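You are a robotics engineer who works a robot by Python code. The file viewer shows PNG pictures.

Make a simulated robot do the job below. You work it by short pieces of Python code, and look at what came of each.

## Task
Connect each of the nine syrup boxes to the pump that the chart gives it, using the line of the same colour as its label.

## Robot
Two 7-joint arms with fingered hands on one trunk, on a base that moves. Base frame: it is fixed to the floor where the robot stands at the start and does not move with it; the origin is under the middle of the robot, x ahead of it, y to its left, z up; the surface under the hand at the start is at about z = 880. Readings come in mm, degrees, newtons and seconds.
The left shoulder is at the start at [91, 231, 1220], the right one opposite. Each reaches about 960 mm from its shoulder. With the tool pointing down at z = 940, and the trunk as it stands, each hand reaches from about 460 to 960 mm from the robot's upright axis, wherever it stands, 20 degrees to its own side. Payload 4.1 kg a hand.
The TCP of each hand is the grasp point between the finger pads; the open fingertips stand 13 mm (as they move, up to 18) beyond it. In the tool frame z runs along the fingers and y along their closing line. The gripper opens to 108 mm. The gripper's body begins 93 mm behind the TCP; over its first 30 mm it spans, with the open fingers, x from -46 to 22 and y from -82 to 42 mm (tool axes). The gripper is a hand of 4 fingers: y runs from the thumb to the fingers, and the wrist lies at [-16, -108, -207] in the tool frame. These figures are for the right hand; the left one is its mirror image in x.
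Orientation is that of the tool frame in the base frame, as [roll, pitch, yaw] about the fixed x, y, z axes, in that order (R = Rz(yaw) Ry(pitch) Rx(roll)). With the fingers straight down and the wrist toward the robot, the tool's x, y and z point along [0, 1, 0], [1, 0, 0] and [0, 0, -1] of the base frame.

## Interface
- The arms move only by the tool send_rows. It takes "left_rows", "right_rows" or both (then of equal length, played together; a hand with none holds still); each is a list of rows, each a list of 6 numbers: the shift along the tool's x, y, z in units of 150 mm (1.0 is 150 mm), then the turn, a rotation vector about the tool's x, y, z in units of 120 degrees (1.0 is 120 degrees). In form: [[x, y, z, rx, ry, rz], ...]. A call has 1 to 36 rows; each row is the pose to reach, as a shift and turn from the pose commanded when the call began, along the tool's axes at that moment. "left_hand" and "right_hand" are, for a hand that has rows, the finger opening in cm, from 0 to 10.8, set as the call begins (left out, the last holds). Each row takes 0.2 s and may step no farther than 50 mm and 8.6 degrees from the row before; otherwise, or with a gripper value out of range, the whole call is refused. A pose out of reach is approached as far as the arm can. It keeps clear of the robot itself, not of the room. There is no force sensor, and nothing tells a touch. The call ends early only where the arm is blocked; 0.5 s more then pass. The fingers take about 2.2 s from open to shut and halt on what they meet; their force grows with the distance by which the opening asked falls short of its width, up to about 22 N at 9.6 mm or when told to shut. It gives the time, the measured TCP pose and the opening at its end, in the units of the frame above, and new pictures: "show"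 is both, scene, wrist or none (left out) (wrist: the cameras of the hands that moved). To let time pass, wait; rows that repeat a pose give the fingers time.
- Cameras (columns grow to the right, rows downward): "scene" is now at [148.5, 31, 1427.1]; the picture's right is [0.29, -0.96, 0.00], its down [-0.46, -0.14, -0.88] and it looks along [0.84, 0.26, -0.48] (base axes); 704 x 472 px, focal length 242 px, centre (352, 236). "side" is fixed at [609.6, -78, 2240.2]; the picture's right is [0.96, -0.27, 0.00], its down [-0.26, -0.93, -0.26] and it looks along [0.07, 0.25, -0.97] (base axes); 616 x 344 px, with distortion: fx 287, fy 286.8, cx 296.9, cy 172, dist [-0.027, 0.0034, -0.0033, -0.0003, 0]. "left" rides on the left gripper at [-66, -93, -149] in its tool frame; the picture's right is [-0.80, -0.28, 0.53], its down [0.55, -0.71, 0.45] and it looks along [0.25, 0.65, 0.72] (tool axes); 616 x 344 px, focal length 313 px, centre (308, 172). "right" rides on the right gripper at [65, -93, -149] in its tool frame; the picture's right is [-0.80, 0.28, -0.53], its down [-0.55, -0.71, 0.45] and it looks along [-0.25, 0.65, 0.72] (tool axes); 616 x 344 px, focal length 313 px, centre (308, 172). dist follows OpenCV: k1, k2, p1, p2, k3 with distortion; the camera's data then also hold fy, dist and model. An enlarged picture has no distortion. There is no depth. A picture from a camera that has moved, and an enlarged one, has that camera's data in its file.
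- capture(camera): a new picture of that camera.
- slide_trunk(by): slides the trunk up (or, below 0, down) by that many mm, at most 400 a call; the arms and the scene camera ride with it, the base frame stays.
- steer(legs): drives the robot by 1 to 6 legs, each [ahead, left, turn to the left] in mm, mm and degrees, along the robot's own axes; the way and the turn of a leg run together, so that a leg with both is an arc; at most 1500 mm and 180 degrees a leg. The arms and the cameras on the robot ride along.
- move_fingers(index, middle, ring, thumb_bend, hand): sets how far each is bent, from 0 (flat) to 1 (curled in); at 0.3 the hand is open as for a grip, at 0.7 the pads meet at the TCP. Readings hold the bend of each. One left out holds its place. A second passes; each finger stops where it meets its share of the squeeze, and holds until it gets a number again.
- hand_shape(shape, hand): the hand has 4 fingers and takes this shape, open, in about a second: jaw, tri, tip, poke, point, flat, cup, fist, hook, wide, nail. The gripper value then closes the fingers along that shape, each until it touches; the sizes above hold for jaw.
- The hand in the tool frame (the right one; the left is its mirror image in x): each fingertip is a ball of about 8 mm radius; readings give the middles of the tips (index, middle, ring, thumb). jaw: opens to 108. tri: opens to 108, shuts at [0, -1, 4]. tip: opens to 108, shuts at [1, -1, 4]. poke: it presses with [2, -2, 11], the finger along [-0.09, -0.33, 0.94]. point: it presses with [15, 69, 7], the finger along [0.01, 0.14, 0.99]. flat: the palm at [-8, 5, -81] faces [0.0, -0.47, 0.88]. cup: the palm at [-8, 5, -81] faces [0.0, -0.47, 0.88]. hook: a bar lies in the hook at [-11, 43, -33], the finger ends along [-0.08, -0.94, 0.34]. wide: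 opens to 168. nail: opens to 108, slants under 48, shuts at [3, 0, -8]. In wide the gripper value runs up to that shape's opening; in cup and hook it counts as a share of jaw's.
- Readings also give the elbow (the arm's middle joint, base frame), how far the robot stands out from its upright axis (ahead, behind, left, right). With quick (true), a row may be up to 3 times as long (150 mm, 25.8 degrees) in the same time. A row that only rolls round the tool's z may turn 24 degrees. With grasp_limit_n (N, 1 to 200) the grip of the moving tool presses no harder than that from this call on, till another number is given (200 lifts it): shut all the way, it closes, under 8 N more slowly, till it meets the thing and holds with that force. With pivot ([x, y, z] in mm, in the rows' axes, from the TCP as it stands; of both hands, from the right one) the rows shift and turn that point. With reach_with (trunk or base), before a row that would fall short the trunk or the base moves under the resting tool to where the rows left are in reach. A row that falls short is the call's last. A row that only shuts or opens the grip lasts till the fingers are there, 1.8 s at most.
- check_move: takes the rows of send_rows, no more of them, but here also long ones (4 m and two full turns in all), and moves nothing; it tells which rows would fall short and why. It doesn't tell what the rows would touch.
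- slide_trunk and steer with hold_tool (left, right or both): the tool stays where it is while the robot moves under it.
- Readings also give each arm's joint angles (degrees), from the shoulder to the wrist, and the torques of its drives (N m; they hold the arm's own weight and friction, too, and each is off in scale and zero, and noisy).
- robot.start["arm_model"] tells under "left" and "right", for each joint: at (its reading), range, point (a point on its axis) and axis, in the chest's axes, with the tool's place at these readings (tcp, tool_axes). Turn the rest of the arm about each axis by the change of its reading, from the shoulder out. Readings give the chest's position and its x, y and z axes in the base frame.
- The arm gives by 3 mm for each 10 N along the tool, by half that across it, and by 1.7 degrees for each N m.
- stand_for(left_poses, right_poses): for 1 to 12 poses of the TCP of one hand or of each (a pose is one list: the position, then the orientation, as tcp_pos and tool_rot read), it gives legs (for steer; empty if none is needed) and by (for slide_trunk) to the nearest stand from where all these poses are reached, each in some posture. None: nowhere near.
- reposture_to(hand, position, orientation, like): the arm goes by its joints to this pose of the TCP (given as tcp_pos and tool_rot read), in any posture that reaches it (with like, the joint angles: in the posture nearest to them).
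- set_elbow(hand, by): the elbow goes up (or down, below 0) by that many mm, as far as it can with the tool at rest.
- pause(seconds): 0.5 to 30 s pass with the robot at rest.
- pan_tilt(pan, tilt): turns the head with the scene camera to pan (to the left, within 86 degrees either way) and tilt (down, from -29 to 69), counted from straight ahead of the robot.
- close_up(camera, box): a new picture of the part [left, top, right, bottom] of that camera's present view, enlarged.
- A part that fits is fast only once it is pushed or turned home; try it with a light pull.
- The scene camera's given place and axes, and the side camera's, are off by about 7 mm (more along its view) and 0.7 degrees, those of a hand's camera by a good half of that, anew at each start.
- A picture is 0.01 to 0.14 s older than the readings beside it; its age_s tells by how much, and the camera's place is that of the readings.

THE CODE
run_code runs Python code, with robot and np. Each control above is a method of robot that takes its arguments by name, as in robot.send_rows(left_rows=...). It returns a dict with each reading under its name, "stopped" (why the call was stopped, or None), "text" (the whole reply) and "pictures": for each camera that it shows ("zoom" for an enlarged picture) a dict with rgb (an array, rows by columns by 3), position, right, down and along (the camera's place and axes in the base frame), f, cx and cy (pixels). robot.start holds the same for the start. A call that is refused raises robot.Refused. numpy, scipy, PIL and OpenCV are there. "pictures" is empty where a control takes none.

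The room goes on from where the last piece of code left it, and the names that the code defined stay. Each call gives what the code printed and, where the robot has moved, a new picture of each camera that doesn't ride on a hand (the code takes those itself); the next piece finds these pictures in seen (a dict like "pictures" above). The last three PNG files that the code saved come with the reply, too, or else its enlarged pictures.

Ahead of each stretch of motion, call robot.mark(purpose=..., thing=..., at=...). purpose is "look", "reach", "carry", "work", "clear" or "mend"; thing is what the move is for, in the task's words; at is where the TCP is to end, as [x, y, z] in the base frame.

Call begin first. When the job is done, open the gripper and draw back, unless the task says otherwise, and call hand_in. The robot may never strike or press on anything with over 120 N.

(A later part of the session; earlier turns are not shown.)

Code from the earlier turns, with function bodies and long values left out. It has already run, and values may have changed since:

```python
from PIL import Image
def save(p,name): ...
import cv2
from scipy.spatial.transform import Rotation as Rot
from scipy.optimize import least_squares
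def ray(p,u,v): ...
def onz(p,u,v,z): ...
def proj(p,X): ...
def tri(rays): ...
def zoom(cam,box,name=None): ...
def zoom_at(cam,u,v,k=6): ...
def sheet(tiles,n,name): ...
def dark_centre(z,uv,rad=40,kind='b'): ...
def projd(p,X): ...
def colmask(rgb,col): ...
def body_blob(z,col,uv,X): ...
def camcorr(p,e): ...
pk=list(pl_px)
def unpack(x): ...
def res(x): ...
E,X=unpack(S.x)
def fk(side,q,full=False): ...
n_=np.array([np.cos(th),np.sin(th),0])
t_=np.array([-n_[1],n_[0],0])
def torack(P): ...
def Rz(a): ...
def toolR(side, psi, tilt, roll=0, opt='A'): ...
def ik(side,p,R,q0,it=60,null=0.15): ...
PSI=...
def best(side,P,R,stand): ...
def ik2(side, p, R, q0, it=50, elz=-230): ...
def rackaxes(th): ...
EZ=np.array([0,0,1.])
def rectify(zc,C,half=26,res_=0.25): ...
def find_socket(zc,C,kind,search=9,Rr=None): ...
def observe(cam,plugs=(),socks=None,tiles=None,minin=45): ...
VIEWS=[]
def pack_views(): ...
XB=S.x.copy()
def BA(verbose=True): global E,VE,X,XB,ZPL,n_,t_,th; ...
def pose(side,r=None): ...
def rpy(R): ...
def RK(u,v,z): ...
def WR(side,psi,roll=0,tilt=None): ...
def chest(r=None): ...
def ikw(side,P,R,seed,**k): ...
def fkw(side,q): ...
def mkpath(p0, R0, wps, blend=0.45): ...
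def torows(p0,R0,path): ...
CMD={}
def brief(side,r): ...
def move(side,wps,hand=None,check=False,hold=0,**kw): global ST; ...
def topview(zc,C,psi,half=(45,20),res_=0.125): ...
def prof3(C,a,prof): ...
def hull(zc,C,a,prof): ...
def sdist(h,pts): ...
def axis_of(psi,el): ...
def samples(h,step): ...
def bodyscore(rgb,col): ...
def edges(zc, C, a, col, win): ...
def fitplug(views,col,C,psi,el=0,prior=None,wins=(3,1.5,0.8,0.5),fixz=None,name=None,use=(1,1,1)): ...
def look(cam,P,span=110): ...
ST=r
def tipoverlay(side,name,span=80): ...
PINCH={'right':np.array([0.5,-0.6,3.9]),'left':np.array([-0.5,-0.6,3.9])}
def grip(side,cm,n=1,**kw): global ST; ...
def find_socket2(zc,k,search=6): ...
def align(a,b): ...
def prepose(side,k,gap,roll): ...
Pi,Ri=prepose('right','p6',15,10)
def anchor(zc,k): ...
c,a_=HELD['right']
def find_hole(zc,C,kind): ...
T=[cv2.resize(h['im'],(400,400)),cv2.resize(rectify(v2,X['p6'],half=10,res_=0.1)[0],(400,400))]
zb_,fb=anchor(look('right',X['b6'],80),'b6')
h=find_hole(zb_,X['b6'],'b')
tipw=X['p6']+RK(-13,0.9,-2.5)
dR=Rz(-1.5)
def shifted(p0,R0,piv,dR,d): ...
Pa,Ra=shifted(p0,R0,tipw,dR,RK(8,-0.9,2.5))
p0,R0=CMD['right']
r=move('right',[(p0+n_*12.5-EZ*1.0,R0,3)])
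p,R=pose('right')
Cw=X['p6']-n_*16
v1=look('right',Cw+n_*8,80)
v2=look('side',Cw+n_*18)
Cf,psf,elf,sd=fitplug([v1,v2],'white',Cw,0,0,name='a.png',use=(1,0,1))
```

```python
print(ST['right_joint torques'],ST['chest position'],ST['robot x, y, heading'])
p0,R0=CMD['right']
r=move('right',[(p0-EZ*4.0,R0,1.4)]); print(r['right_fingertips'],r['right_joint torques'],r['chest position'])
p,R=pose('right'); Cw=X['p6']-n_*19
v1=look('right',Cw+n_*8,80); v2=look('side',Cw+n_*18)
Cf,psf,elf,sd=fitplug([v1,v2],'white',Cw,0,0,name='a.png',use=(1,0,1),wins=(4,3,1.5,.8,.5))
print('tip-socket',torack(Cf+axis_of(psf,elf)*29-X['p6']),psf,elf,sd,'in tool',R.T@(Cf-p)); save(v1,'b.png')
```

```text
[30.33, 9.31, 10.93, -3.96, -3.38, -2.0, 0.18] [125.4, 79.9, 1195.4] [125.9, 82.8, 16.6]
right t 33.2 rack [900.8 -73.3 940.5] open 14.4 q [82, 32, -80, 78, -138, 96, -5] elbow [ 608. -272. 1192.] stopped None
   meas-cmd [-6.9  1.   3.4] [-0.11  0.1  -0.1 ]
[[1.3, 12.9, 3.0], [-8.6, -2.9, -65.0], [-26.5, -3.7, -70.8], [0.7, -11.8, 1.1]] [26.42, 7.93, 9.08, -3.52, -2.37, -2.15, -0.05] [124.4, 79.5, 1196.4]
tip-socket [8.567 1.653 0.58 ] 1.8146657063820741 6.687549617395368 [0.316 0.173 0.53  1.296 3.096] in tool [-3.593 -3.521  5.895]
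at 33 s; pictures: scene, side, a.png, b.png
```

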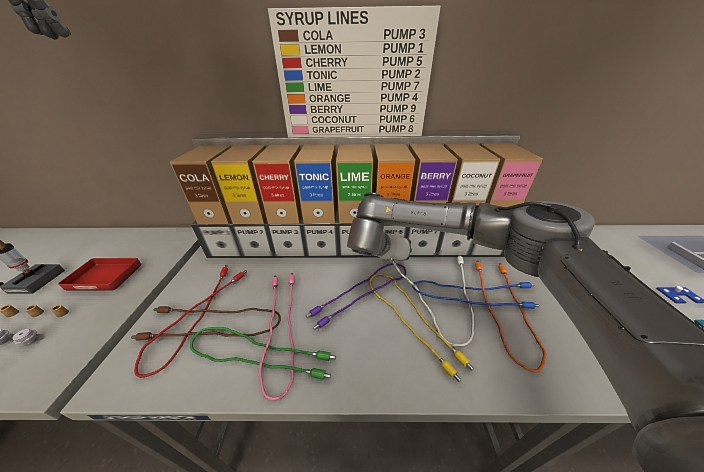

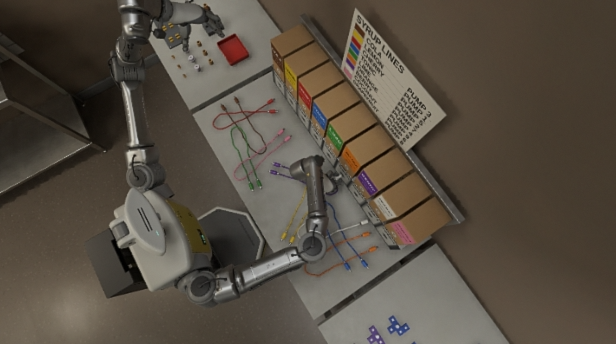

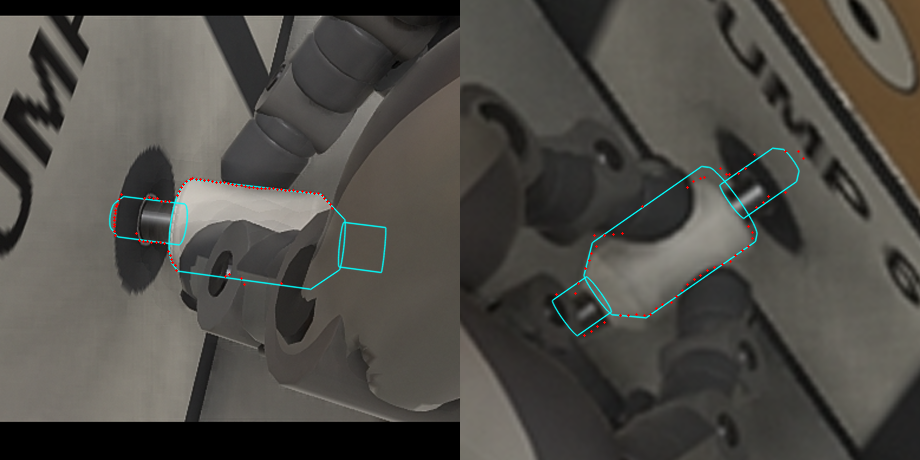

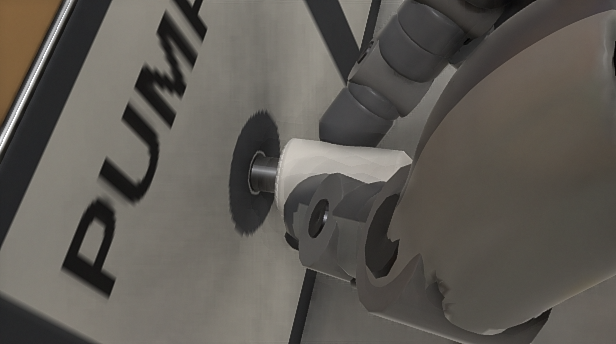

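```python
LOG=[ST]
CAMT={'left':(np.array([-66,-93,-149.]),np.array([[-0.80,-0.28,0.53],[0.55,-0.71,0.45],[0.25,0.65,0.72]]).T),
      'right':(np.array([65,-93,-149.]),np.array([[-0.80,0.28,-0.53],[-0.55,-0.71,0.45],[-0.25,0.65,0.72]]).T)}
def campose(side,Pc,az,el,spin=0):
    al=axis_of(az,el); rt=np.cross(al,EZ); rt/=np.linalg.norm(rt); dn=np.cross(al,rt)
    Rc=np.stack([rt,dn,al],1)@Rz(spin); U,_,V=np.linalg.svd(Rc@CAMT[side][1].T); R=U@V
    return Pc-R@CAMT[side][0],R
for Pc,az,el,spin in[(RK(560,480,1190),-35,-25,0),(RK(560,480,1190),-35,-25,-30),(RK(560,480,1190),-35,-25,30),(RK(580,450,1170),-38,-28,0)]:
    Po,Ro=campose('left',Pc,az,el,spin)
    for seed in([70,70,-70,110,-100,30,0],[50,60,-50,110,80,-30,0],[50,60,-50,110,0,30,0]):
        q,e,m,elb=ikw('left',Po,Ro,seed); print(spin,torack(Po).round(),q.round(),round(e),round(m),torack(elb).round())
print(torack(pose('left')[0]),ST['left_joint angles'])
for k in['red2','red1','green1']:
    print(k,ikw('left',X[k],WR('left',PSI[k]),[85,60,-100,115,-140,75,-4]))
```

```text
0 [ 684.  393. 1079.] [  17.   43.   26.   96.  -85.   83. -172.] 23 0 [341. 543. 950.]
0 [ 684.  393. 1079.] [  3.  73.  12. 118. 113. -47.   8.] 0 26 [ 252.  646. 1096.]
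0 [ 684.  393. 1079.] [ 30. 103. -55. 112.  14.  29. 107.] 0 32 [ 263.  650. 1277.]
-30 [ 675.  377. 1083.] [   5.   49.   19.  102.  -75.   62. -161.] 0 11 [270. 573. 959.]
-30 [ 675.  377. 1083.] [ -5.  71.  14. 124. 110. -36.  37.] 0 20 [ 220.  643. 1078.]
-30 [ 675.  377. 1083.] [ 11. 104. -39. 122.  44.  23. 105.] 0 22 [ 247.  652. 1273.]
30 [ 696.  407. 1083.] [  23.   49.   22.   93.  -88.   88. -172.] 65 0 [372. 560. 990.]
30 [ 696.  407. 1083.] [ 10.  84.   4. 117. 117. -48. -17.] 0 27 [ 271.  656. 1164.]
30 [ 696.  407. 1083.] [ 42. 102. -61. 106. -10.  33. 104.] 0 38 [ 276.  648. 1282.]
0 [ 694.  361. 1051.] [  17.   44.   19.   96.  -86.   81. -172.] 24 0 [346. 541. 951.]
0 [ 694.  361. 1051.] [  9.  76.   0. 118. 113. -44.   8.] 0 26 [ 278.  646. 1110.]
0 [ 694.  361. 1051.] [ 53.  99. -80. 112.  11.  27. 108.] 0 32 [ 300.  646. 1271.]
[ 652.497  451.168 1473.7  ] [105.9, 83.1, -38.9, 93.2, 95.6, -115.0, 38.1]
red2 (array([  58.757,   75.666,  -75.794,  106.778, -157.944,   54.234,  -30.215]), np.float64(2.4115071638421985e-06), np.float64(6.055559481186776), array([ 233.921,  700.311, 1193.438]))
red1 (array([  85.025,   58.879, -108.531,   90.642, -136.444,   79.197,    3.365]), np.float64(7.219050619520759e-05), np.float64(27.55557852969872), array([ 367.014,  636.343, 1250.515]))
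green1 (array([  27.64 ,   64.01 ,  -46.176,  130.865, -136.067,   38.066,  -98.108]), np.float64(5.785004804720408e-06), np.float64(13.134766041831057), array([ 180.755,  679.17 , 1051.548]))
at 33 s; pictures: none, as the robot has not moved
```

```python
Po,Ro=campose('left',RK(580,460,1170),-38,-26,0)
CMD['left']=pose('left')
move('left',[(Po,Ro,40)],check=True)
robot.mark(purpose='look',thing='white plug in pump 6, seen from the side',at=Po.round().tolist())
r=move('left',[(Po,Ro,40)]); LOG.append(r); brief('right',r); print(r['right_joint torques'])
tiles=[]
p_,o=observe('left',plugs=[k for k in pk if k[:-1] in('purple','yellow','green','pink')],tiles=tiles); print([(k,round(float(r_),2),int(i)) for k,z,uv,r_,i in o]); VIEWS.append(('left',o)); save(p_,'a.png')
v3=look('left',X['p6']-n_*20,80); save(v3,'b.png')
```

```text
12 every row is in reach
left fingertips at the last pose, as now bent (base frame): [[618.0, 540.0, 1081.0], [625.0, 554.0, 1070.0], [629.0, 571.0, 1062.0], [508.0, 561.0, 1030.0]]
left t 36.1 rack [ 697.3  367.  1057.5] open 107.7 q [44, 99, -50, 113, 162, -28, -31] elbow [ 296.  644. 1272.] stopped None
   meas-cmd [-0.  -1.1  1.5] [-0.16 -0.15  0.03]
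right t 36.1 rack [901.3 -73.9 942.6] open 14.2 q [82, 32, -80, 78, -138, 96, -5] elbow [ 608. -272. 1188.] stopped None
   meas-cmd [-6.4  0.5  5.5] [-0.11  0.1   0.1 ]
[23.58, 7.94, 8.2, -3.2, -1.75, -1.4, -0.08]
[('b3', 15.65, 45), ('b4', 15.65, 72), ('b5', 15.7, 72), ('b6', 15.75, 72), ('p3', 14.28, 59), ('p4', 14.22, 72), ('p5', 14.31, 72), ('p6', 14.27, 54), ('pink1', 0.0, 0), ('pink2', 0.0, 0), ('purple1', 0.0, 0), ('purple2', 0.0, 0)]
at 36 s; pictures: scene, side, a.png, b.png
```

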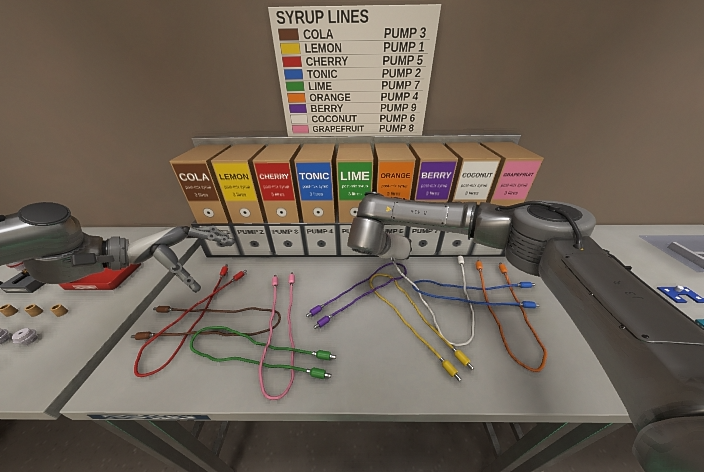

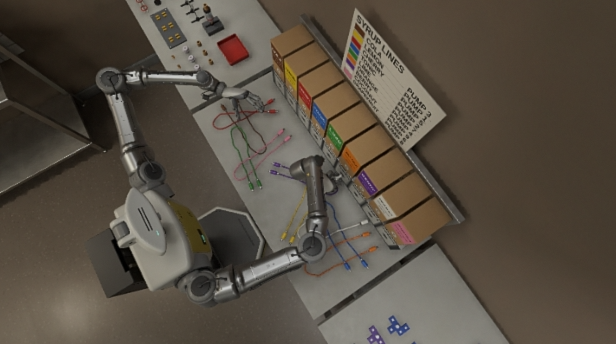

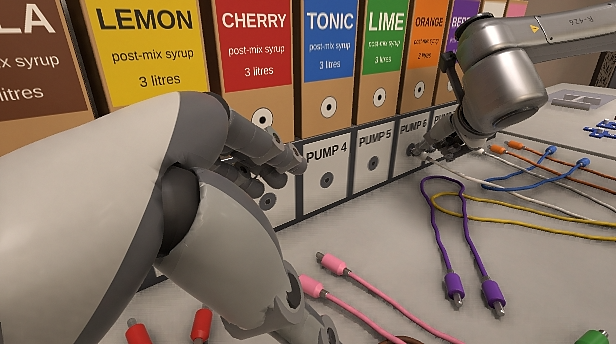

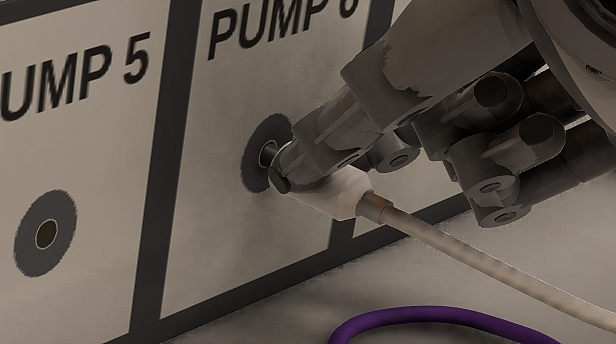

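```python
BA(False); print(XB[25:32],E)
Cw=X['p6']-n_*21
v1,f=anchor(look('right',Cw+n_*8,80),'p6'); v2=look('side',Cw+n_*18); v3,f=anchor(look('left',Cw,80),'p6')
Cf,psf,elf,sd=fitplug([v1,v2,v3],'white',Cw,0,0,name='a.png',use=(1,0,1),wins=(3,1.5,.8,.5))
p,R=pose('right')
print('tip-socket',torack(Cf+axis_of(psf,elf)*29-X['p6']),psf,elf,sd,'in tool',R.T@(Cf-p))
for f in ST['right_fingertips'][::3]: print(torack(p+R@np.array(f)-Cf))
im=v3['rgb'].copy()
for s in range(-60,1,10):
    uv=proj(v3,X['p6']+n_*s); cv2.circle(im,tuple(int(v) for v in uv),1,(0,255,0),-1)
c=proj(v3,Cw).astype(int); im=im[c[1]-80:c[1]+80,c[0]-110:c[0]+130]
Image.fromarray(cv2.resize(np.clip(im*1.6,0,255).astype(np.uint8),None,fx=4,fy=4,interpolation=cv2.INTER_CUBIC)).save('b.png')
```

```text
[ 924.091   42.956  112.022 1057.683  937.728   -1.174  889.062] {'scene': array([-1.682, -8.497, -7.277,  0.382, -1.016,  0.161]), 'side': array([-1.407, -5.314,  1.92 ,  0.133, -0.138, -0.155]), 'left': array([-0.069, -1.9  ,  4.084,  0.253,  0.104, -0.326]), 'right': array([ 1.885, -0.099, -1.25 , -0.212,  0.423, -0.486])}
  socket p6 off [-1.3 -0.9] r 13.96 inl 62
  socket p6 off [4.61 0.8 ] r 14.27 inl 53
tip-socket [7.035 0.252 0.393] 0.6810207264353199 7.0747933883014635 [0.186 0.123 0.156 0.948 0.882] in tool [-6.348 -2.667  5.87 ]
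[  2.674 -16.742   4.648]
[2.721 6.39  9.478]
at 36 s; pictures: a.png, b.png
```

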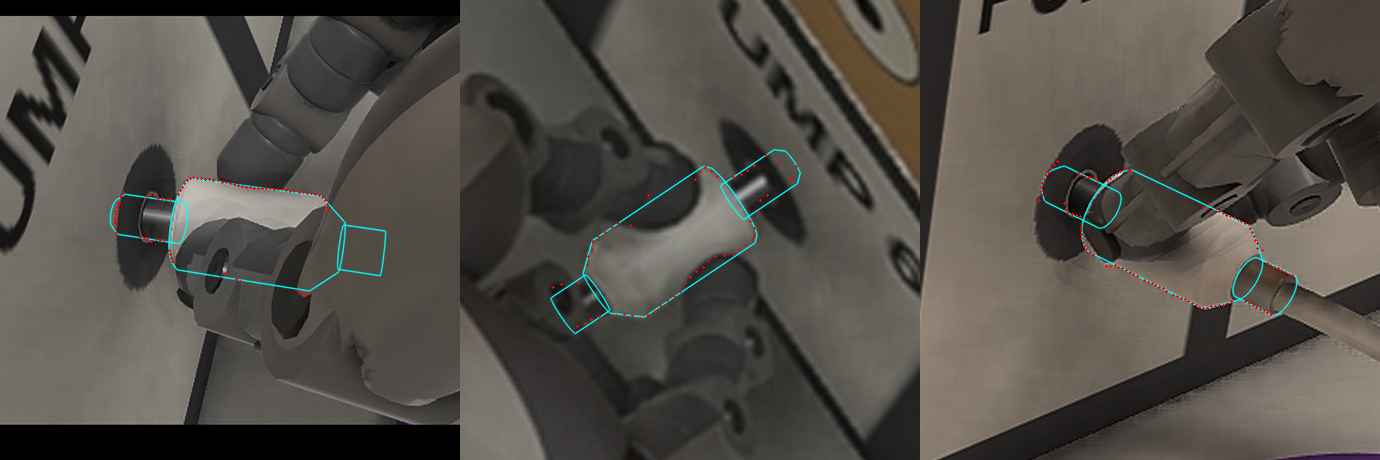

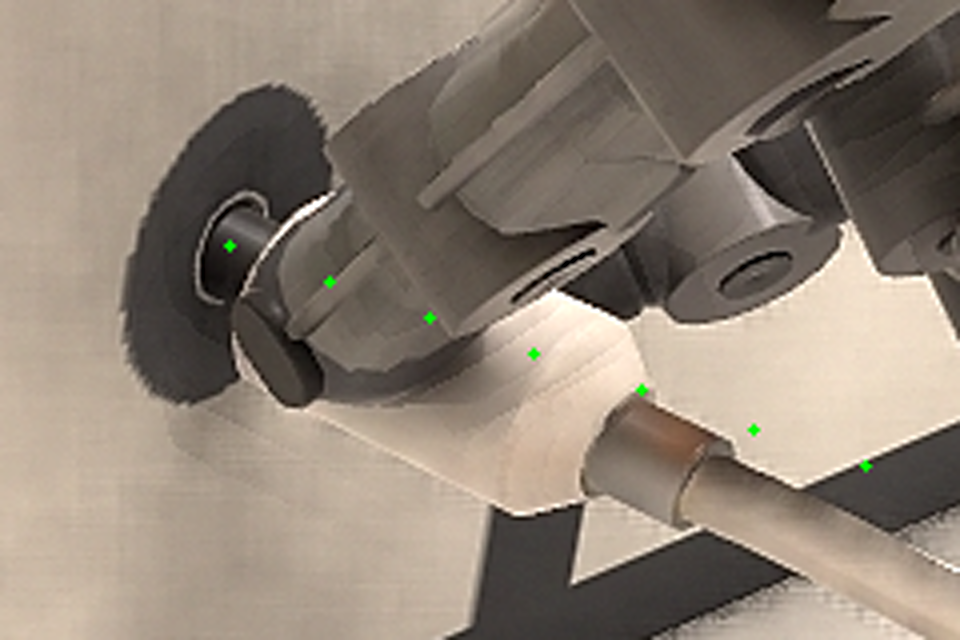

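```python
robot.mark(purpose='mend',thing='white plug, half in pump 6: take it again at its axis',at=(X['p6']-n_*27+EZ*4).round().tolist())
p0,R0=CMD['right']
r=move('right',[(p0-n_*7+EZ*5,R0,4)]); print(r['right_joint torques'],r['right_fingertips']); LOG.append(r)
r=grip('right',2.8); LOG.append(r); print(r['right_joint torques'])
Cw=X['p6']-n_*21
v1,f=anchor(look('right',Cw+n_*8,80),'p6'); v2=look('side',Cw+n_*18); v3=look('left',Cw,80)
Cf,psf,elf,sd=fitplug([v1,v2,v3],'white',Cw,0,4,name='a.png',use=(1,0,1),wins=(4,3,1.5,.8,.5))
p,R=pose('right')
print('tip-socket',torack(Cf+axis_of(psf,elf)*29-X['p6']),psf,elf,sd,'in tool',R.T@(Cf-p))
for f in ST['right_fingertips'][::3]: print(torack(p+R@np.array(f)-Cf))
```

```text
right t 37.2 rack [900.  -71.7 942.5] open 12.9 q [83, 32, -79, 79, -138, 96, -5] elbow [ 608. -271. 1191.] stopped None
   meas-cmd [-0.7  2.   0.4] [-0.12  0.2  -0.2 ]
[26.34, 7.09, 9.9, -0.63, -0.6, 0.14, -0.03] [[2.1, 11.3, 4.0], [-8.6, -2.9, -65.0], [-26.5, -3.7, -70.8], [1.2, -10.7, 1.8]]
right t 39.3 rack [900.4 -73.4 941.8] open 28.5 q [83, 32, -80, 79, -138, 96, -5] elbow [ 607. -271. 1191.] stopped None
   meas-cmd [-0.4  0.3 -0.3] [-0.18  0.09 -0.17]
   tips [0.1, 21.6, 4.4] [-1.4, -22.8, 3.0]
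[26.67, 7.63, 9.96, 0.21, -0.31, 0.27, -0.14]
  socket p6 off [-1.27 -4.71] r 13.81 inl 64
tip-socket [ 7.128  0.026 -1.012] 4.944684751708254 5.3746222164448785 [0.195 0.112 0.188 0.824 0.996] in tool [-5.08  -0.554  6.254]
[  1.291 -22.763   1.113]
[ 1.278 21.044  8.635]
at 39 s; pictures: scene, side, a.png
```

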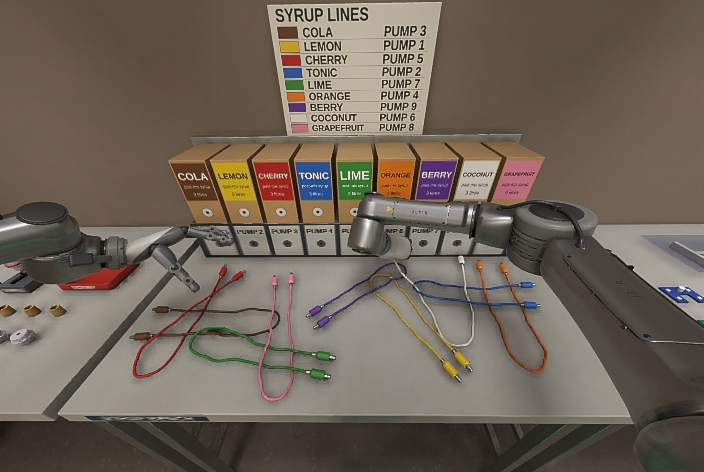

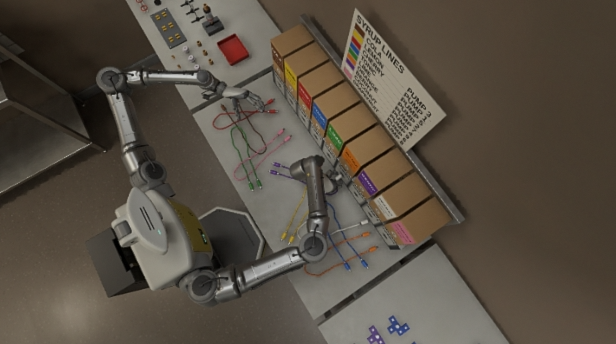

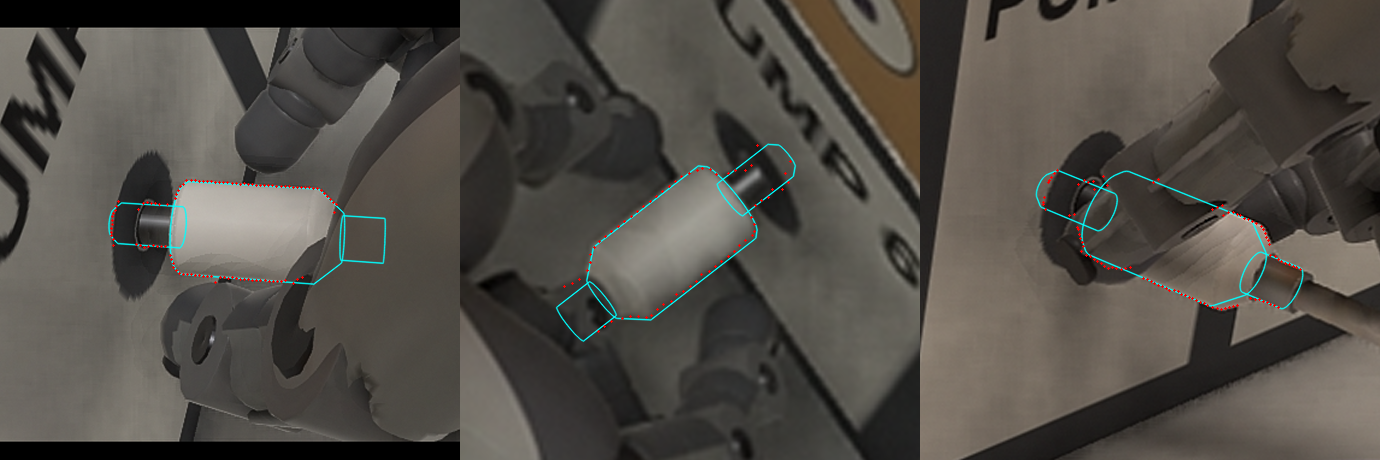

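```python
def force(side,tau,tau0,r=None):
    r=r or ST; c,A=chest(r); p,R,pts,axs=fk(side,r[side+'_joint angles'],True)
    J=np.cross(axs,(p-pts)/1000)@A.T; w=1/np.array([1,1,.7,.5,.3,.2,.2])
    F=np.linalg.lstsq(J*w[:,None],(np.array(tau)-np.array(tau0))*w,rcond=None)[0]; return torack(F).round(1)
t0=ST['right_joint torques']
for tau in ([30.33,9.31,10.93,-3.96,-3.38,-2.0,0.18],[26.42,7.93,9.08,-3.52,-2.37,-2.15,-0.05],[23.58,7.94,8.2,-3.2,-1.75,-1.4,-0.08],[26.34,7.09,9.9,-0.63,-0.6,0.14,-0.03]): print(force('right',tau,t0))
```

```text
[19.4  1.5 -2.3]
[18.4  1.9 -8.2]
[14.8 -0.  -9.8]
[ 2.2 -0.3 -1. ]
at 39 s; pictures: none, as the robot has not moved
```

```python
p0,R0=CMD['right']
d=RK(-4.5,1.0,-4.0)
r=move('right',[(p0+d,R0,4)])
r=grip('right',0.0); LOG.append(r)
p0,R0=CMD['right']
dR=Rot.from_rotvec(t_*np.radians(4)).as_matrix()   # nose down
Pa,Ra=shifted(p0,R0,p0+R0@PINCH['right'],dR,RK(0,2.0,3.0))
robot.mark(purpose='work',thing='push the white plug home in pump 6',at=(Pa+n_*7).round().tolist())
r=move('right',[(Pa,Ra,3),(Pa+n_*9,Ra,3)]); LOG.append(r); print(r['right_fingertips'][::3],force('right',r['right_joint torques'],t0))
def status(side,k,col,depth,name='a.png',obs=True):
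    Cw=X[k]-n_*(29-depth); oth='left' if side=='right' else 'right'
    vs=[look(side,Cw+n_*8,80),look('side',Cw+n_*8)]
    if obs: vs.append(look(oth,Cw,80))
    Cf,psf,elf,sd=fitplug(vs,col,Cw,0,0,name=name,use=(1,0,1),wins=(5,3,1.5,.8,.5)); p,R=pose(side)
    print('tip-socket',torack(Cf+axis_of(psf,elf)*29-X[k]).round(1),'yaw,pitch',round(psf,1),round(elf,1),'in tool',(R.T@(Cf-p)).round(1),'tips',[torack(p+R@np.array(f)-Cf).round(1) for f in ST[side+'_fingertips'][::3]])
    return vs
vs=status('right','p6','white',9)
```

```text
right t 40.1 rack [896.6 -73.  937.6] open 28.5 q [82, 32, -80, 80, -138, 97, -4] elbow [ 606. -275. 1187.] stopped None
   meas-cmd [ 0.3 -0.3 -0.5] [-0.11  0.1  -0.1 ]
right t 41.6 rack [896.5 -70.9 937.3] open 12.8 q [82, 32, -80, 80, -138, 97, -4] elbow [ 606. -275. 1187.] stopped None
   meas-cmd [ 0.3  1.9 -0.8] [-0.11  0.1  -0.  ]
   tips [1.0, 11.5, 3.9] [-0.2, -13.9, 3.1]
right t 43.4 rack [900.8 -69.5 939.6] open 12.4 q [83, 31, -79, 76, -134, 96, -9] elbow [ 608. -269. 1192.] stopped None
   meas-cmd [-4.6  1.3 -1.7] [-0.25  0.07  0.13]
[[0.8, 13.4, 4.0], [-0.2, -13.1, 2.7]] [14.  -0.1  4.4]
tip-socket [ 9.6 -0.1 -2.2] yaw,pitch 0.1 -6.6 in tool [ 1.7 -0.3  2.5] tips [array([ -0.4, -13.2,  -4. ]), array([-0.6, 12.9,  0.8])]
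at 43 s; pictures: scene, side, a.png
```

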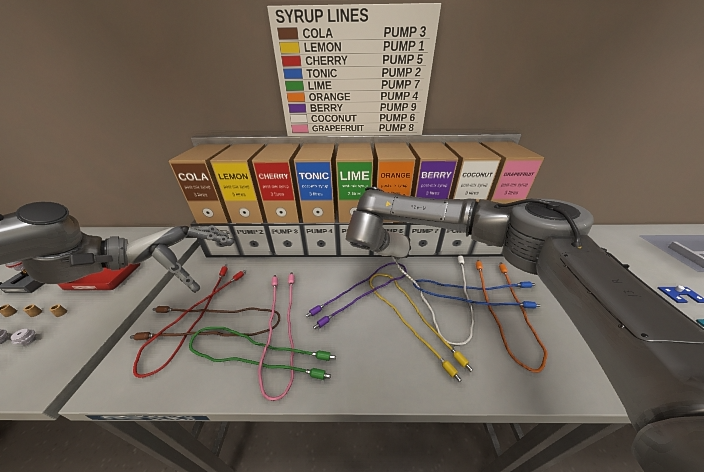

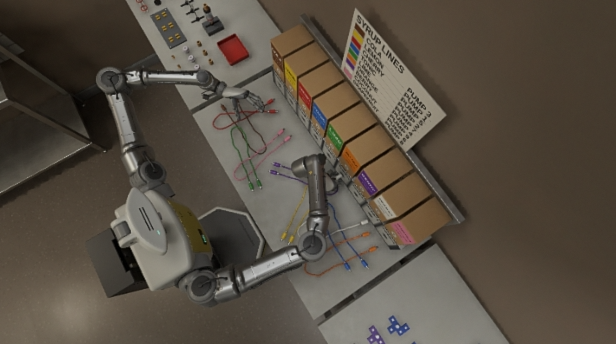

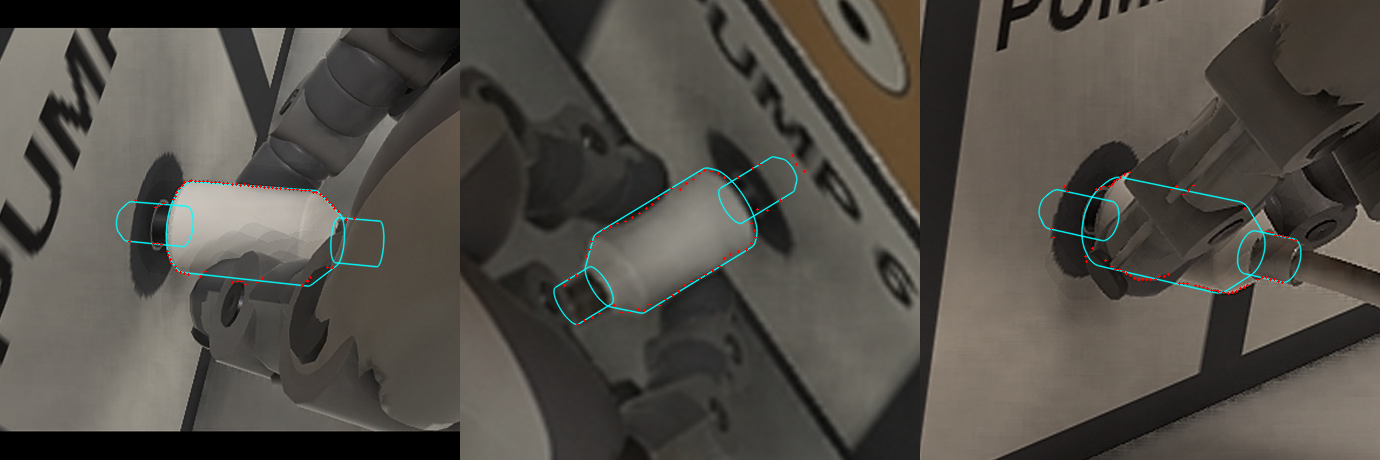

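```python
p0,R0=CMD['right']
r=move('right',[(p0+RK(1.5,0,-3.2),R0,2),(p0+RK(5.5,0,-3.5),R0,2)]); LOG.append(r); print(r['right_fingertips'][::3],force('right',r['right_joint torques'],t0))
vs=status('right','p6','white',12); save(vs[0],'b.png')
```

```text
right t 44.9 rack [905.8 -69.3 937.8] open 12.4 q [83, 31, -79, 74, -135, 96, -9] elbow [ 608. -266. 1193.] stopped None
   meas-cmd [-5.2  1.5  0. ] [-0.17 -0.02  0.3 ]
[[0.8, 13.4, 4.0], [-0.2, -13.1, 2.7]] [13.7 -1.2  1.2]
tip-socket [13.7 -0.2 -1.9] yaw,pitch -0.1 -2.8 in tool [ 1.  -0.   1.6] tips [array([  0.7, -13. ,  -4.2]), array([ 0.4, 13.1,  0.6])]
at 45 s; pictures: scene, side, a.png, b.png
```

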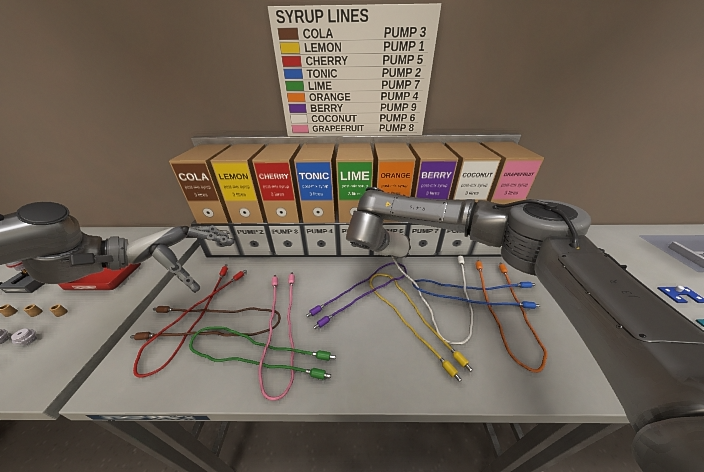

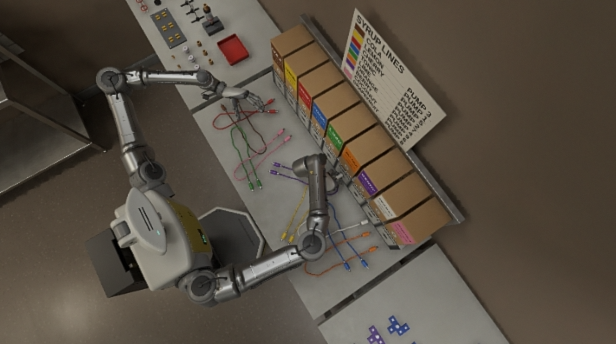

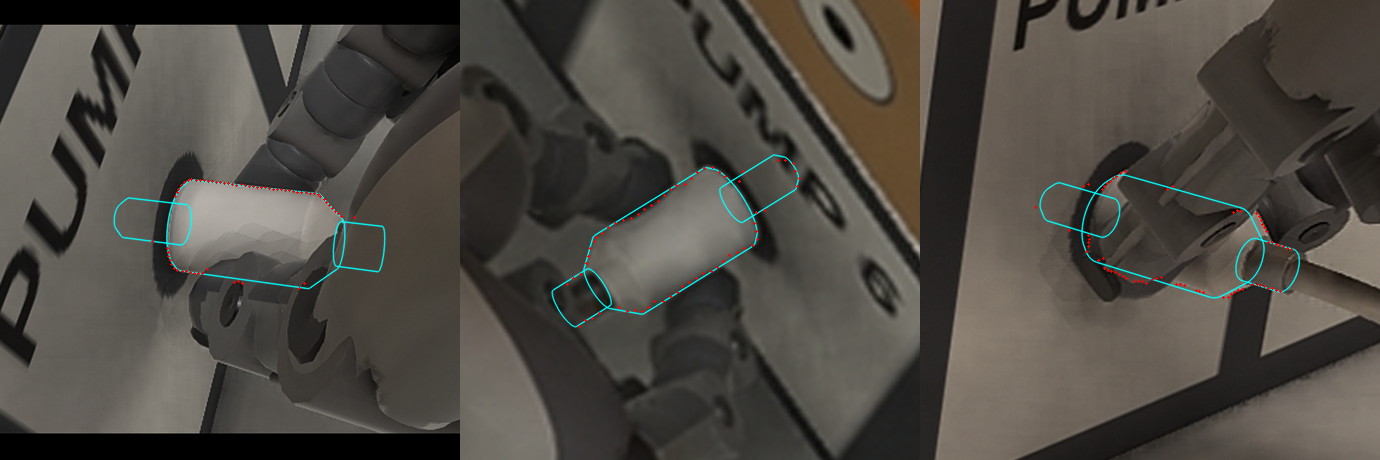

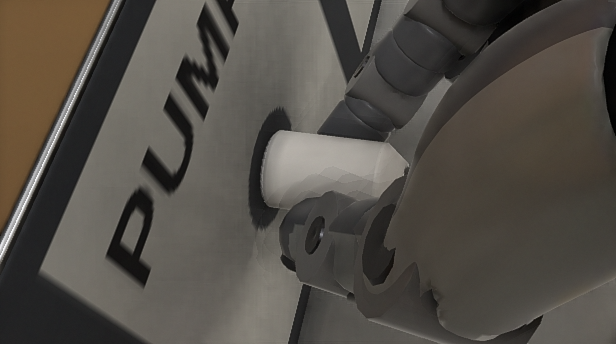

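```python
p0,R0=CMD['right']
r=move('right',[(p0+RK(3,0,-0.5),R0,2)]); LOG.append(r); print(r['right_fingertips'][::3],force('right',r['right_joint torques'],t0))
vs=status('right','p6','white',14); save(vs[0],'b.png')
p0,R0=CMD['right']
r=move('right',[(p0+RK(-10,0,0.5),R0,4)]); LOG.append(r); print(r['right_fingertips'][::3],force('right',r['right_joint torques'],t0))
vs=status('right','p6','white',14); save(vs[0],'c.png')
```

```text
right t 45.8 rack [906.4 -69.8 938.4] open 12.4 q [83, 31, -79, 74, -135, 95, -10] elbow [ 609. -264. 1187.] stopped None
   meas-cmd [-7.6  1.   1.1] [-0.25  0.07  0.33]
[[0.8, 13.4, 4.0], [-0.2, -13.1, 2.7]] [20.4 -1.4  1.5]
tip-socket [14.3  0.3 -2.9] yaw,pitch -0.1 -1.8 in tool [-0.5 -0.7  3.4] tips [array([  0.7, -14. ,  -2. ]), array([ 0.4, 12.1,  2.7])]
right t 46.9 rack [905.1 -69.9 938.4] open 12.1 q [83, 31, -79, 76, -135, 96, -8] elbow [ 608. -268. 1192.] stopped None
   meas-cmd [1.1 0.8 0.6] [-0.22 -0.23  0.13]
[[0.8, 13.4, 4.0], [-0.2, -13.1, 2.7]] [-1.7 -1.1 -1.1]
tip-socket [14.3  0.9 -4.6] yaw,pitch 0.4 -5.8 in tool [ 0.8 -1.3  4.1] tips [array([ -0.8, -14.5,  -2.4]), array([-1. , 11.6,  2.3])]
at 47 s; pictures: scene, side, b.png, a.png, c.png
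```

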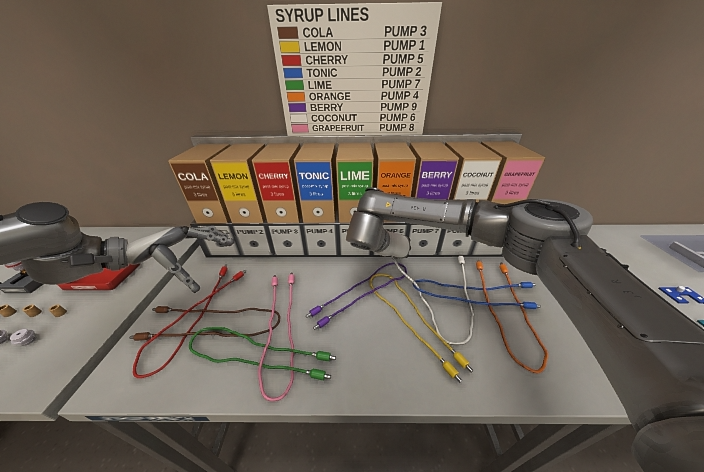

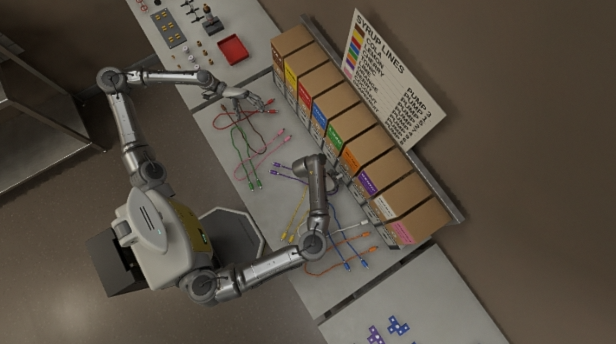

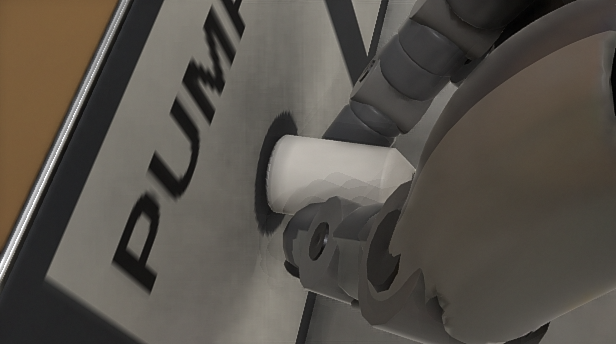

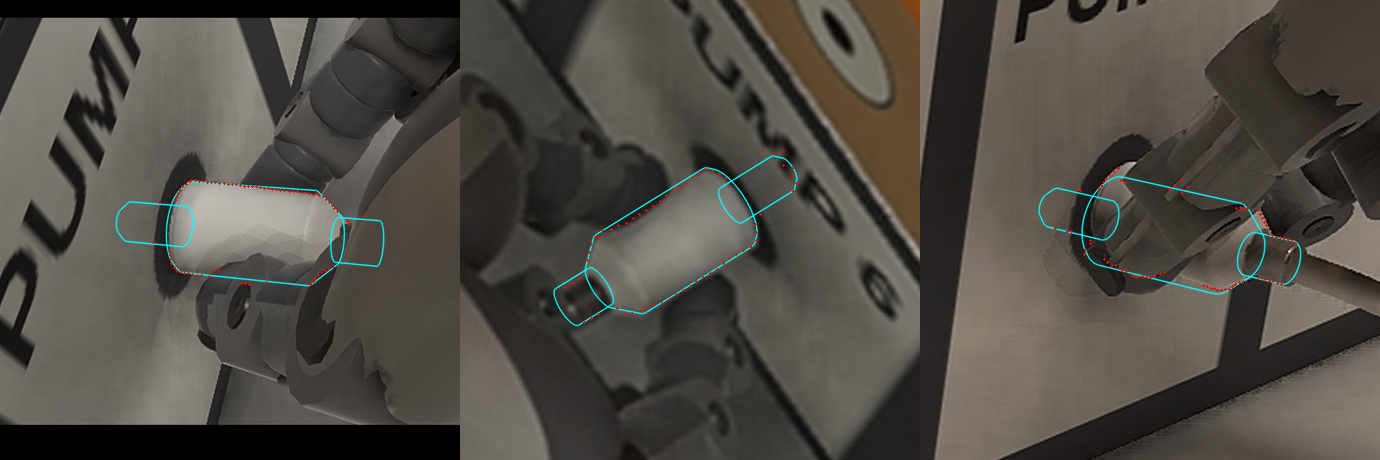

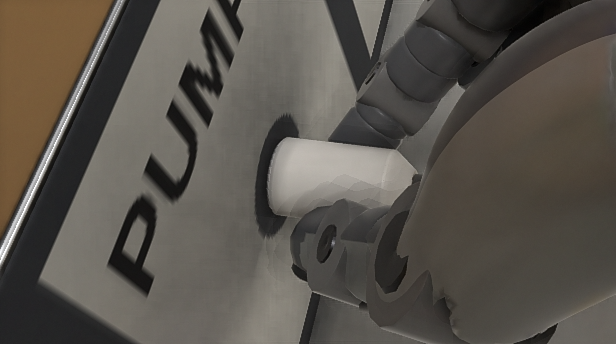

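```python
p0,R0=CMD['right']
r=move('right',[(p0+RK(-2,0,0),R0,4)]); LOG.append(r); print(r['right_fingertips'][::3],force('right',r['right_joint torques'],t0))
save(look('right',X['p6']-n_*8,80),'a.png')
robot.mark(purpose='clear',thing='white plug in pump 6',at=(p0-n_*40+EZ*50).round().tolist())
r=grip('right',3.2); LOG.append(r)
vs=status('right','p6','white',14,name='b.png')
C=X['white2']; 
for nm in('white2','orange1','orange2','blue1','blue2'): print(nm,torack(X[nm]))
zoom('scene',[370,235,590,395],'c.png');
```

```text
right t 47.5 rack [904.6 -70.1 937.9] open 12.0 q [83, 31, -79, 76, -135, 96, -8] elbow [ 605. -271. 1193.] stopped None
   meas-cmd [2.7 0.7 0.1] [-0.12 -0.52  0.1 ]
[[0.8, 13.4, 4.0], [-0.2, -13.1, 2.7]] [-5.4 -1.1 -2.1]
right t 49.1 rack [900.6 -70.8 938.2] open 32.9 q [83, 31, -79, 76, -135, 96, -8] elbow [ 610. -270. 1192.] stopped None
   meas-cmd [-1.3 -0.   0.4] [-0.15 -0.22  0.1 ]
   tips [-0.2, 24.2, 3.9] [-1.1, -24.2, 2.5]
tip-socket [13.9  0.5 -0.1] yaw,pitch 0.9 0.5 in tool [ 4.6 -1.9  5.5] tips [array([ -6. , -25.2,  -6.3]), array([-5.1, 22.5,  2.3])]
white2 [ 828.146 -282.576  889.062]
orange1 [ 867.309 -369.745  889.062]
orange2 [ 853.41  -427.462  889.062]
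blue1 [ 793.797 -479.186  889.062]
blue2 [ 730.633 -478.922  889.062]
at 49 s; pictures: scene, side, a.png, b.png, c.png
```

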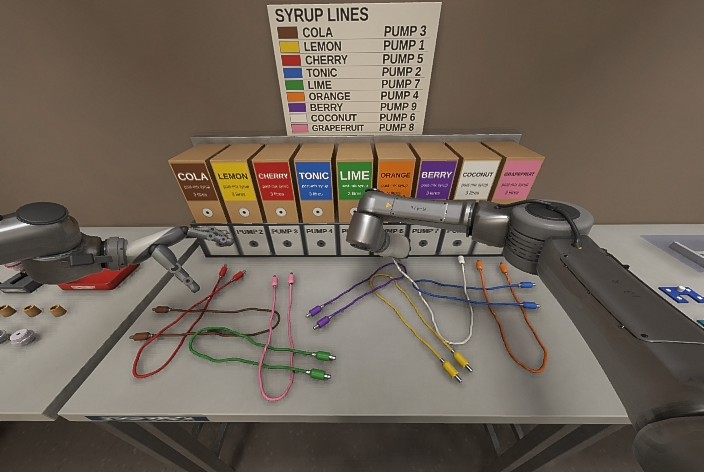

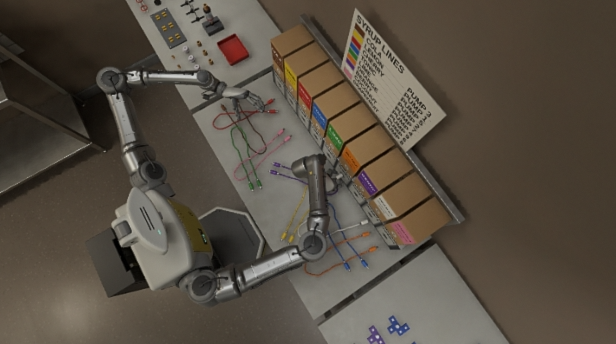

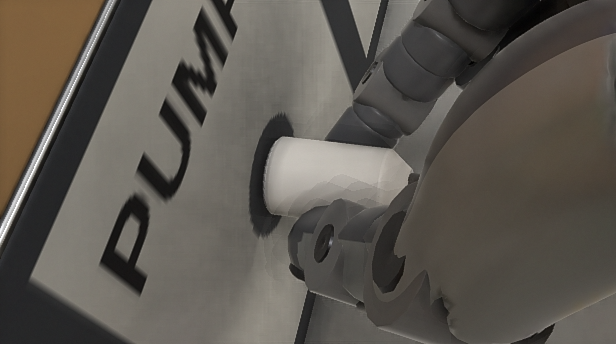

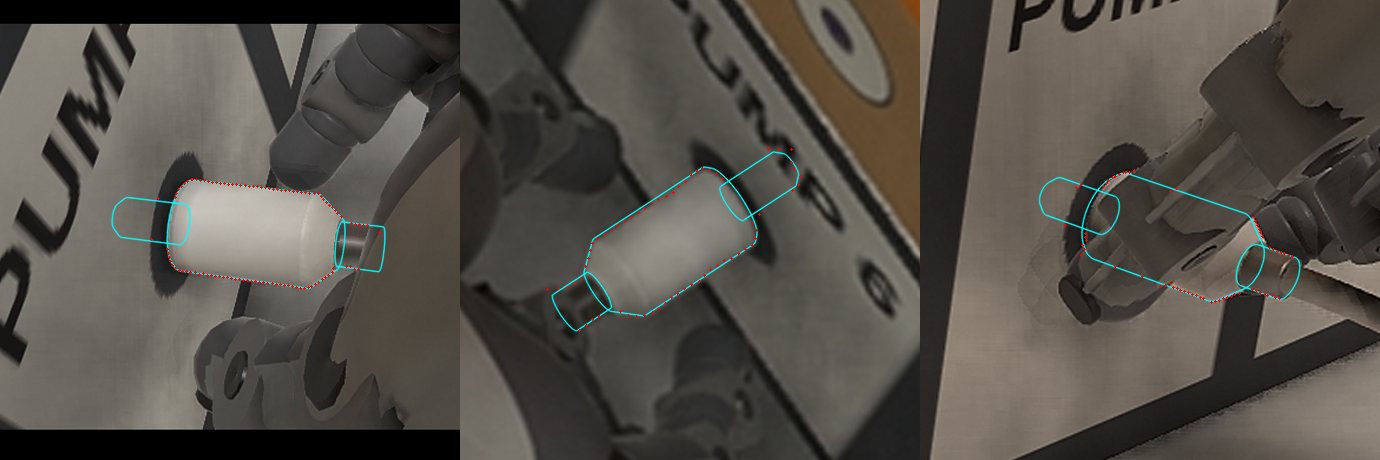

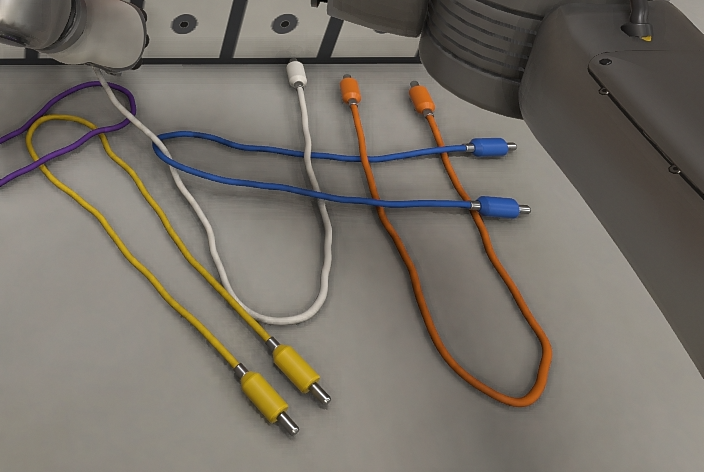

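```python
def table_map(cam,name,u=(440,935),v=(-600,660),res_=1.0,z=None):
    p=robot.capture(camera=cam)['pictures'][cam]; H,W=p['rgb'].shape[:2]
    us=np.arange(u[1],u[0],-res_); vs=np.arange(v[1],v[0],-res_)
    Pp=us[:,None,None]*n_+vs[None,:,None]*t_+EZ*(z or ZPL-2)
    out=np.zeros(Pp.shape[:2]+(3,),np.uint8); pc=camcorr(p,E[cam]); nv=max(1,int(round((v[1]-v[0])/420)))
    for js in np.array_split(np.arange(len(vs)),nv):
        Q=Pp[:,js]; cs=np.array([projd(pc,Q[i,j]) for i in(0,-1) for j in(0,-1)])
        l,t=np.clip(cs.min(0)-4,0,[W-20,H-20]); r_,b=np.clip(cs.max(0)+4,20,[W,H])
        zc=camcorr(zoom(cam,[l,t,r_,b]),E[cam]); uv=(proj(zc,Q)-0.5).astype(np.float32)
        out[:,js]=cv2.remap(zc['rgb'],uv[...,0],uv[...,1],cv2.INTER_LINEAR)
    for x in range(int(np.ceil(v[0]/100))*100,v[1],100):
        j=int((v[1]-x)/res_); out[-8:,j]=(255,255,0); out[:8,j]=(255,255,0); cv2.putText(out,str(x),(j-14,out.shape[0]-10),0,0.4,(255,255,0),1)
        for y in range(int(np.ceil(u[0]/100))*100,u[1],100): cv2.drawMarker(out,(j,int((u[1]-y)/res_)),(255,255,0),cv2.MARKER_CROSS,5)
    for y in range(int(np.ceil(u[0]/100))*100,u[1],100): cv2.putText(out,str(y),(2,int((u[1]-y)/res_)+4),0,0.4,(255,255,0),1)
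    Image.fromarray(out).save(name)
table_map('scene','a.png'); table_map('side','b.png')
```

```text
Traceback (most recent call last):
  File "code41", line 17, in <module>
    table_map('scene','a.png'); table_map('side','b.png')
    ~~~~~~~~~^^^^^^^^^^^^^^^^^
  File "code41", line 13, in table_map
    j=int((v[1]-x)/res_); out[-8:,j]=(255,255,0); out[:8,j]=(255,255,0); cv2.putText(out,str(x),(j-14,out.shape[0]-10),0,0.4,(255,255,0),1)
                          ~~~^^^^^^^
IndexError: index 1260 is out of bounds for axis 1 with size 1260
at 49 s; pictures: 430_zoom.png, 431_zoom.png, 432_zoom.png
```

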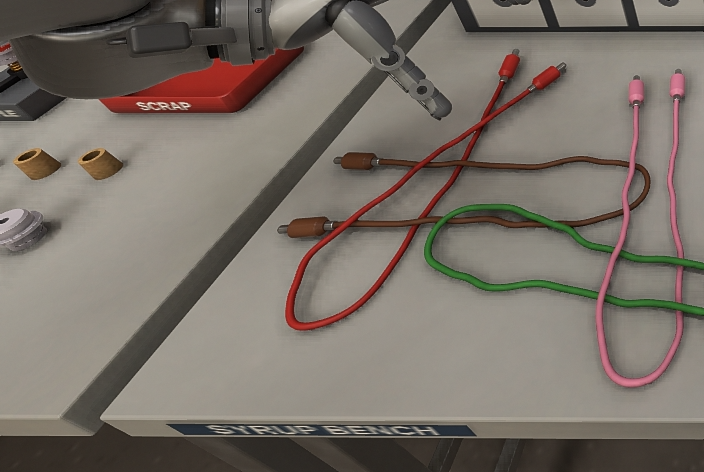

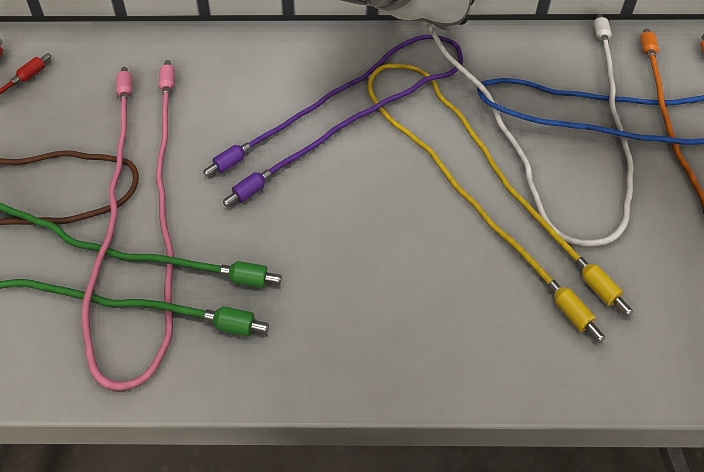

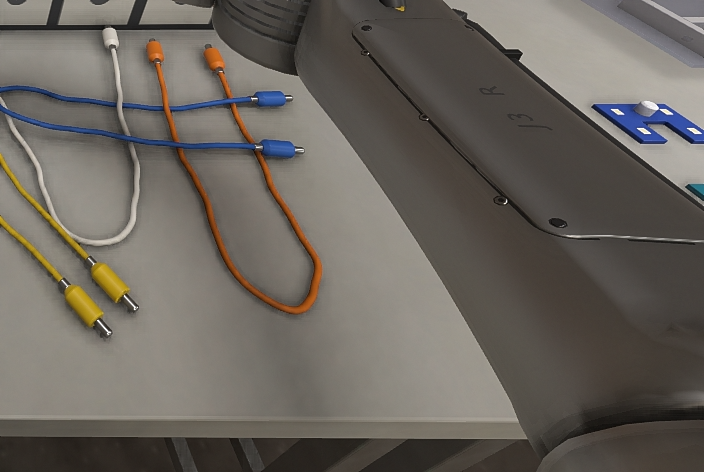

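```python
def table_map(cam,name,u=(440,935),v=(-610,660),res_=1.0,z=None):
    p=robot.capture(camera=cam)['pictures'][cam]; H,W=p['rgb'].shape[:2]
    us=np.arange(u[1],u[0],-res_); vs=np.arange(v[1],v[0],-res_)
    Pp=us[:,None,None]*n_+vs[None,:,None]*t_+EZ*(z or ZPL-2)
    out=np.zeros(Pp.shape[:2]+(3,),np.uint8); pc=camcorr(p,E[cam]); nv=max(1,int(round((v[1]-v[0])/420)))
    for js in np.array_split(np.arange(len(vs)),nv):
        Q=Pp[:,js]; cs=np.array([projd(pc,Q[i,j]) for i in(0,-1) for j in(0,-1)])
        l,t=np.clip(cs.min(0)-4,0,[W-20,H-20]); r_,b=np.clip(cs.max(0)+4,20,[W,H])
        zc=camcorr(zoom(cam,[l,t,r_,b]),E[cam]); uv=(proj(zc,Q)-0.5).astype(np.float32)
        out[:,js]=cv2.remap(zc['rgb'],uv[...,0],uv[...,1],cv2.INTER_LINEAR)
    for x in range(int(np.ceil(v[0]/100))*100,v[1],100):
        j=int((v[1]-x)/res_); cv2.putText(out,str(x),(j-14,out.shape[0]-4),0,0.4,(255,255,0),1)
        for y in range(int(np.ceil(u[0]/100))*100,u[1],100): cv2.drawMarker(out,(j,int((u[1]-y)/res_)),(255,255,0),cv2.MARKER_CROSS,5)
    for y in range(int(np.ceil(u[0]/100))*100,u[1],100): cv2.putText(out,str(y),(2,int((u[1]-y)/res_)+4),0,0.4,(255,255,0),1)
    if name: Image.fromarray(out).save(name)
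    return out
def maps(name='m.png',**k): Image.fromarray(np.vstack([table_map('scene',None,**k),table_map('side',None,**k)])).save(name)
maps()
```

```text
at 49 s; pictures: m.png
```

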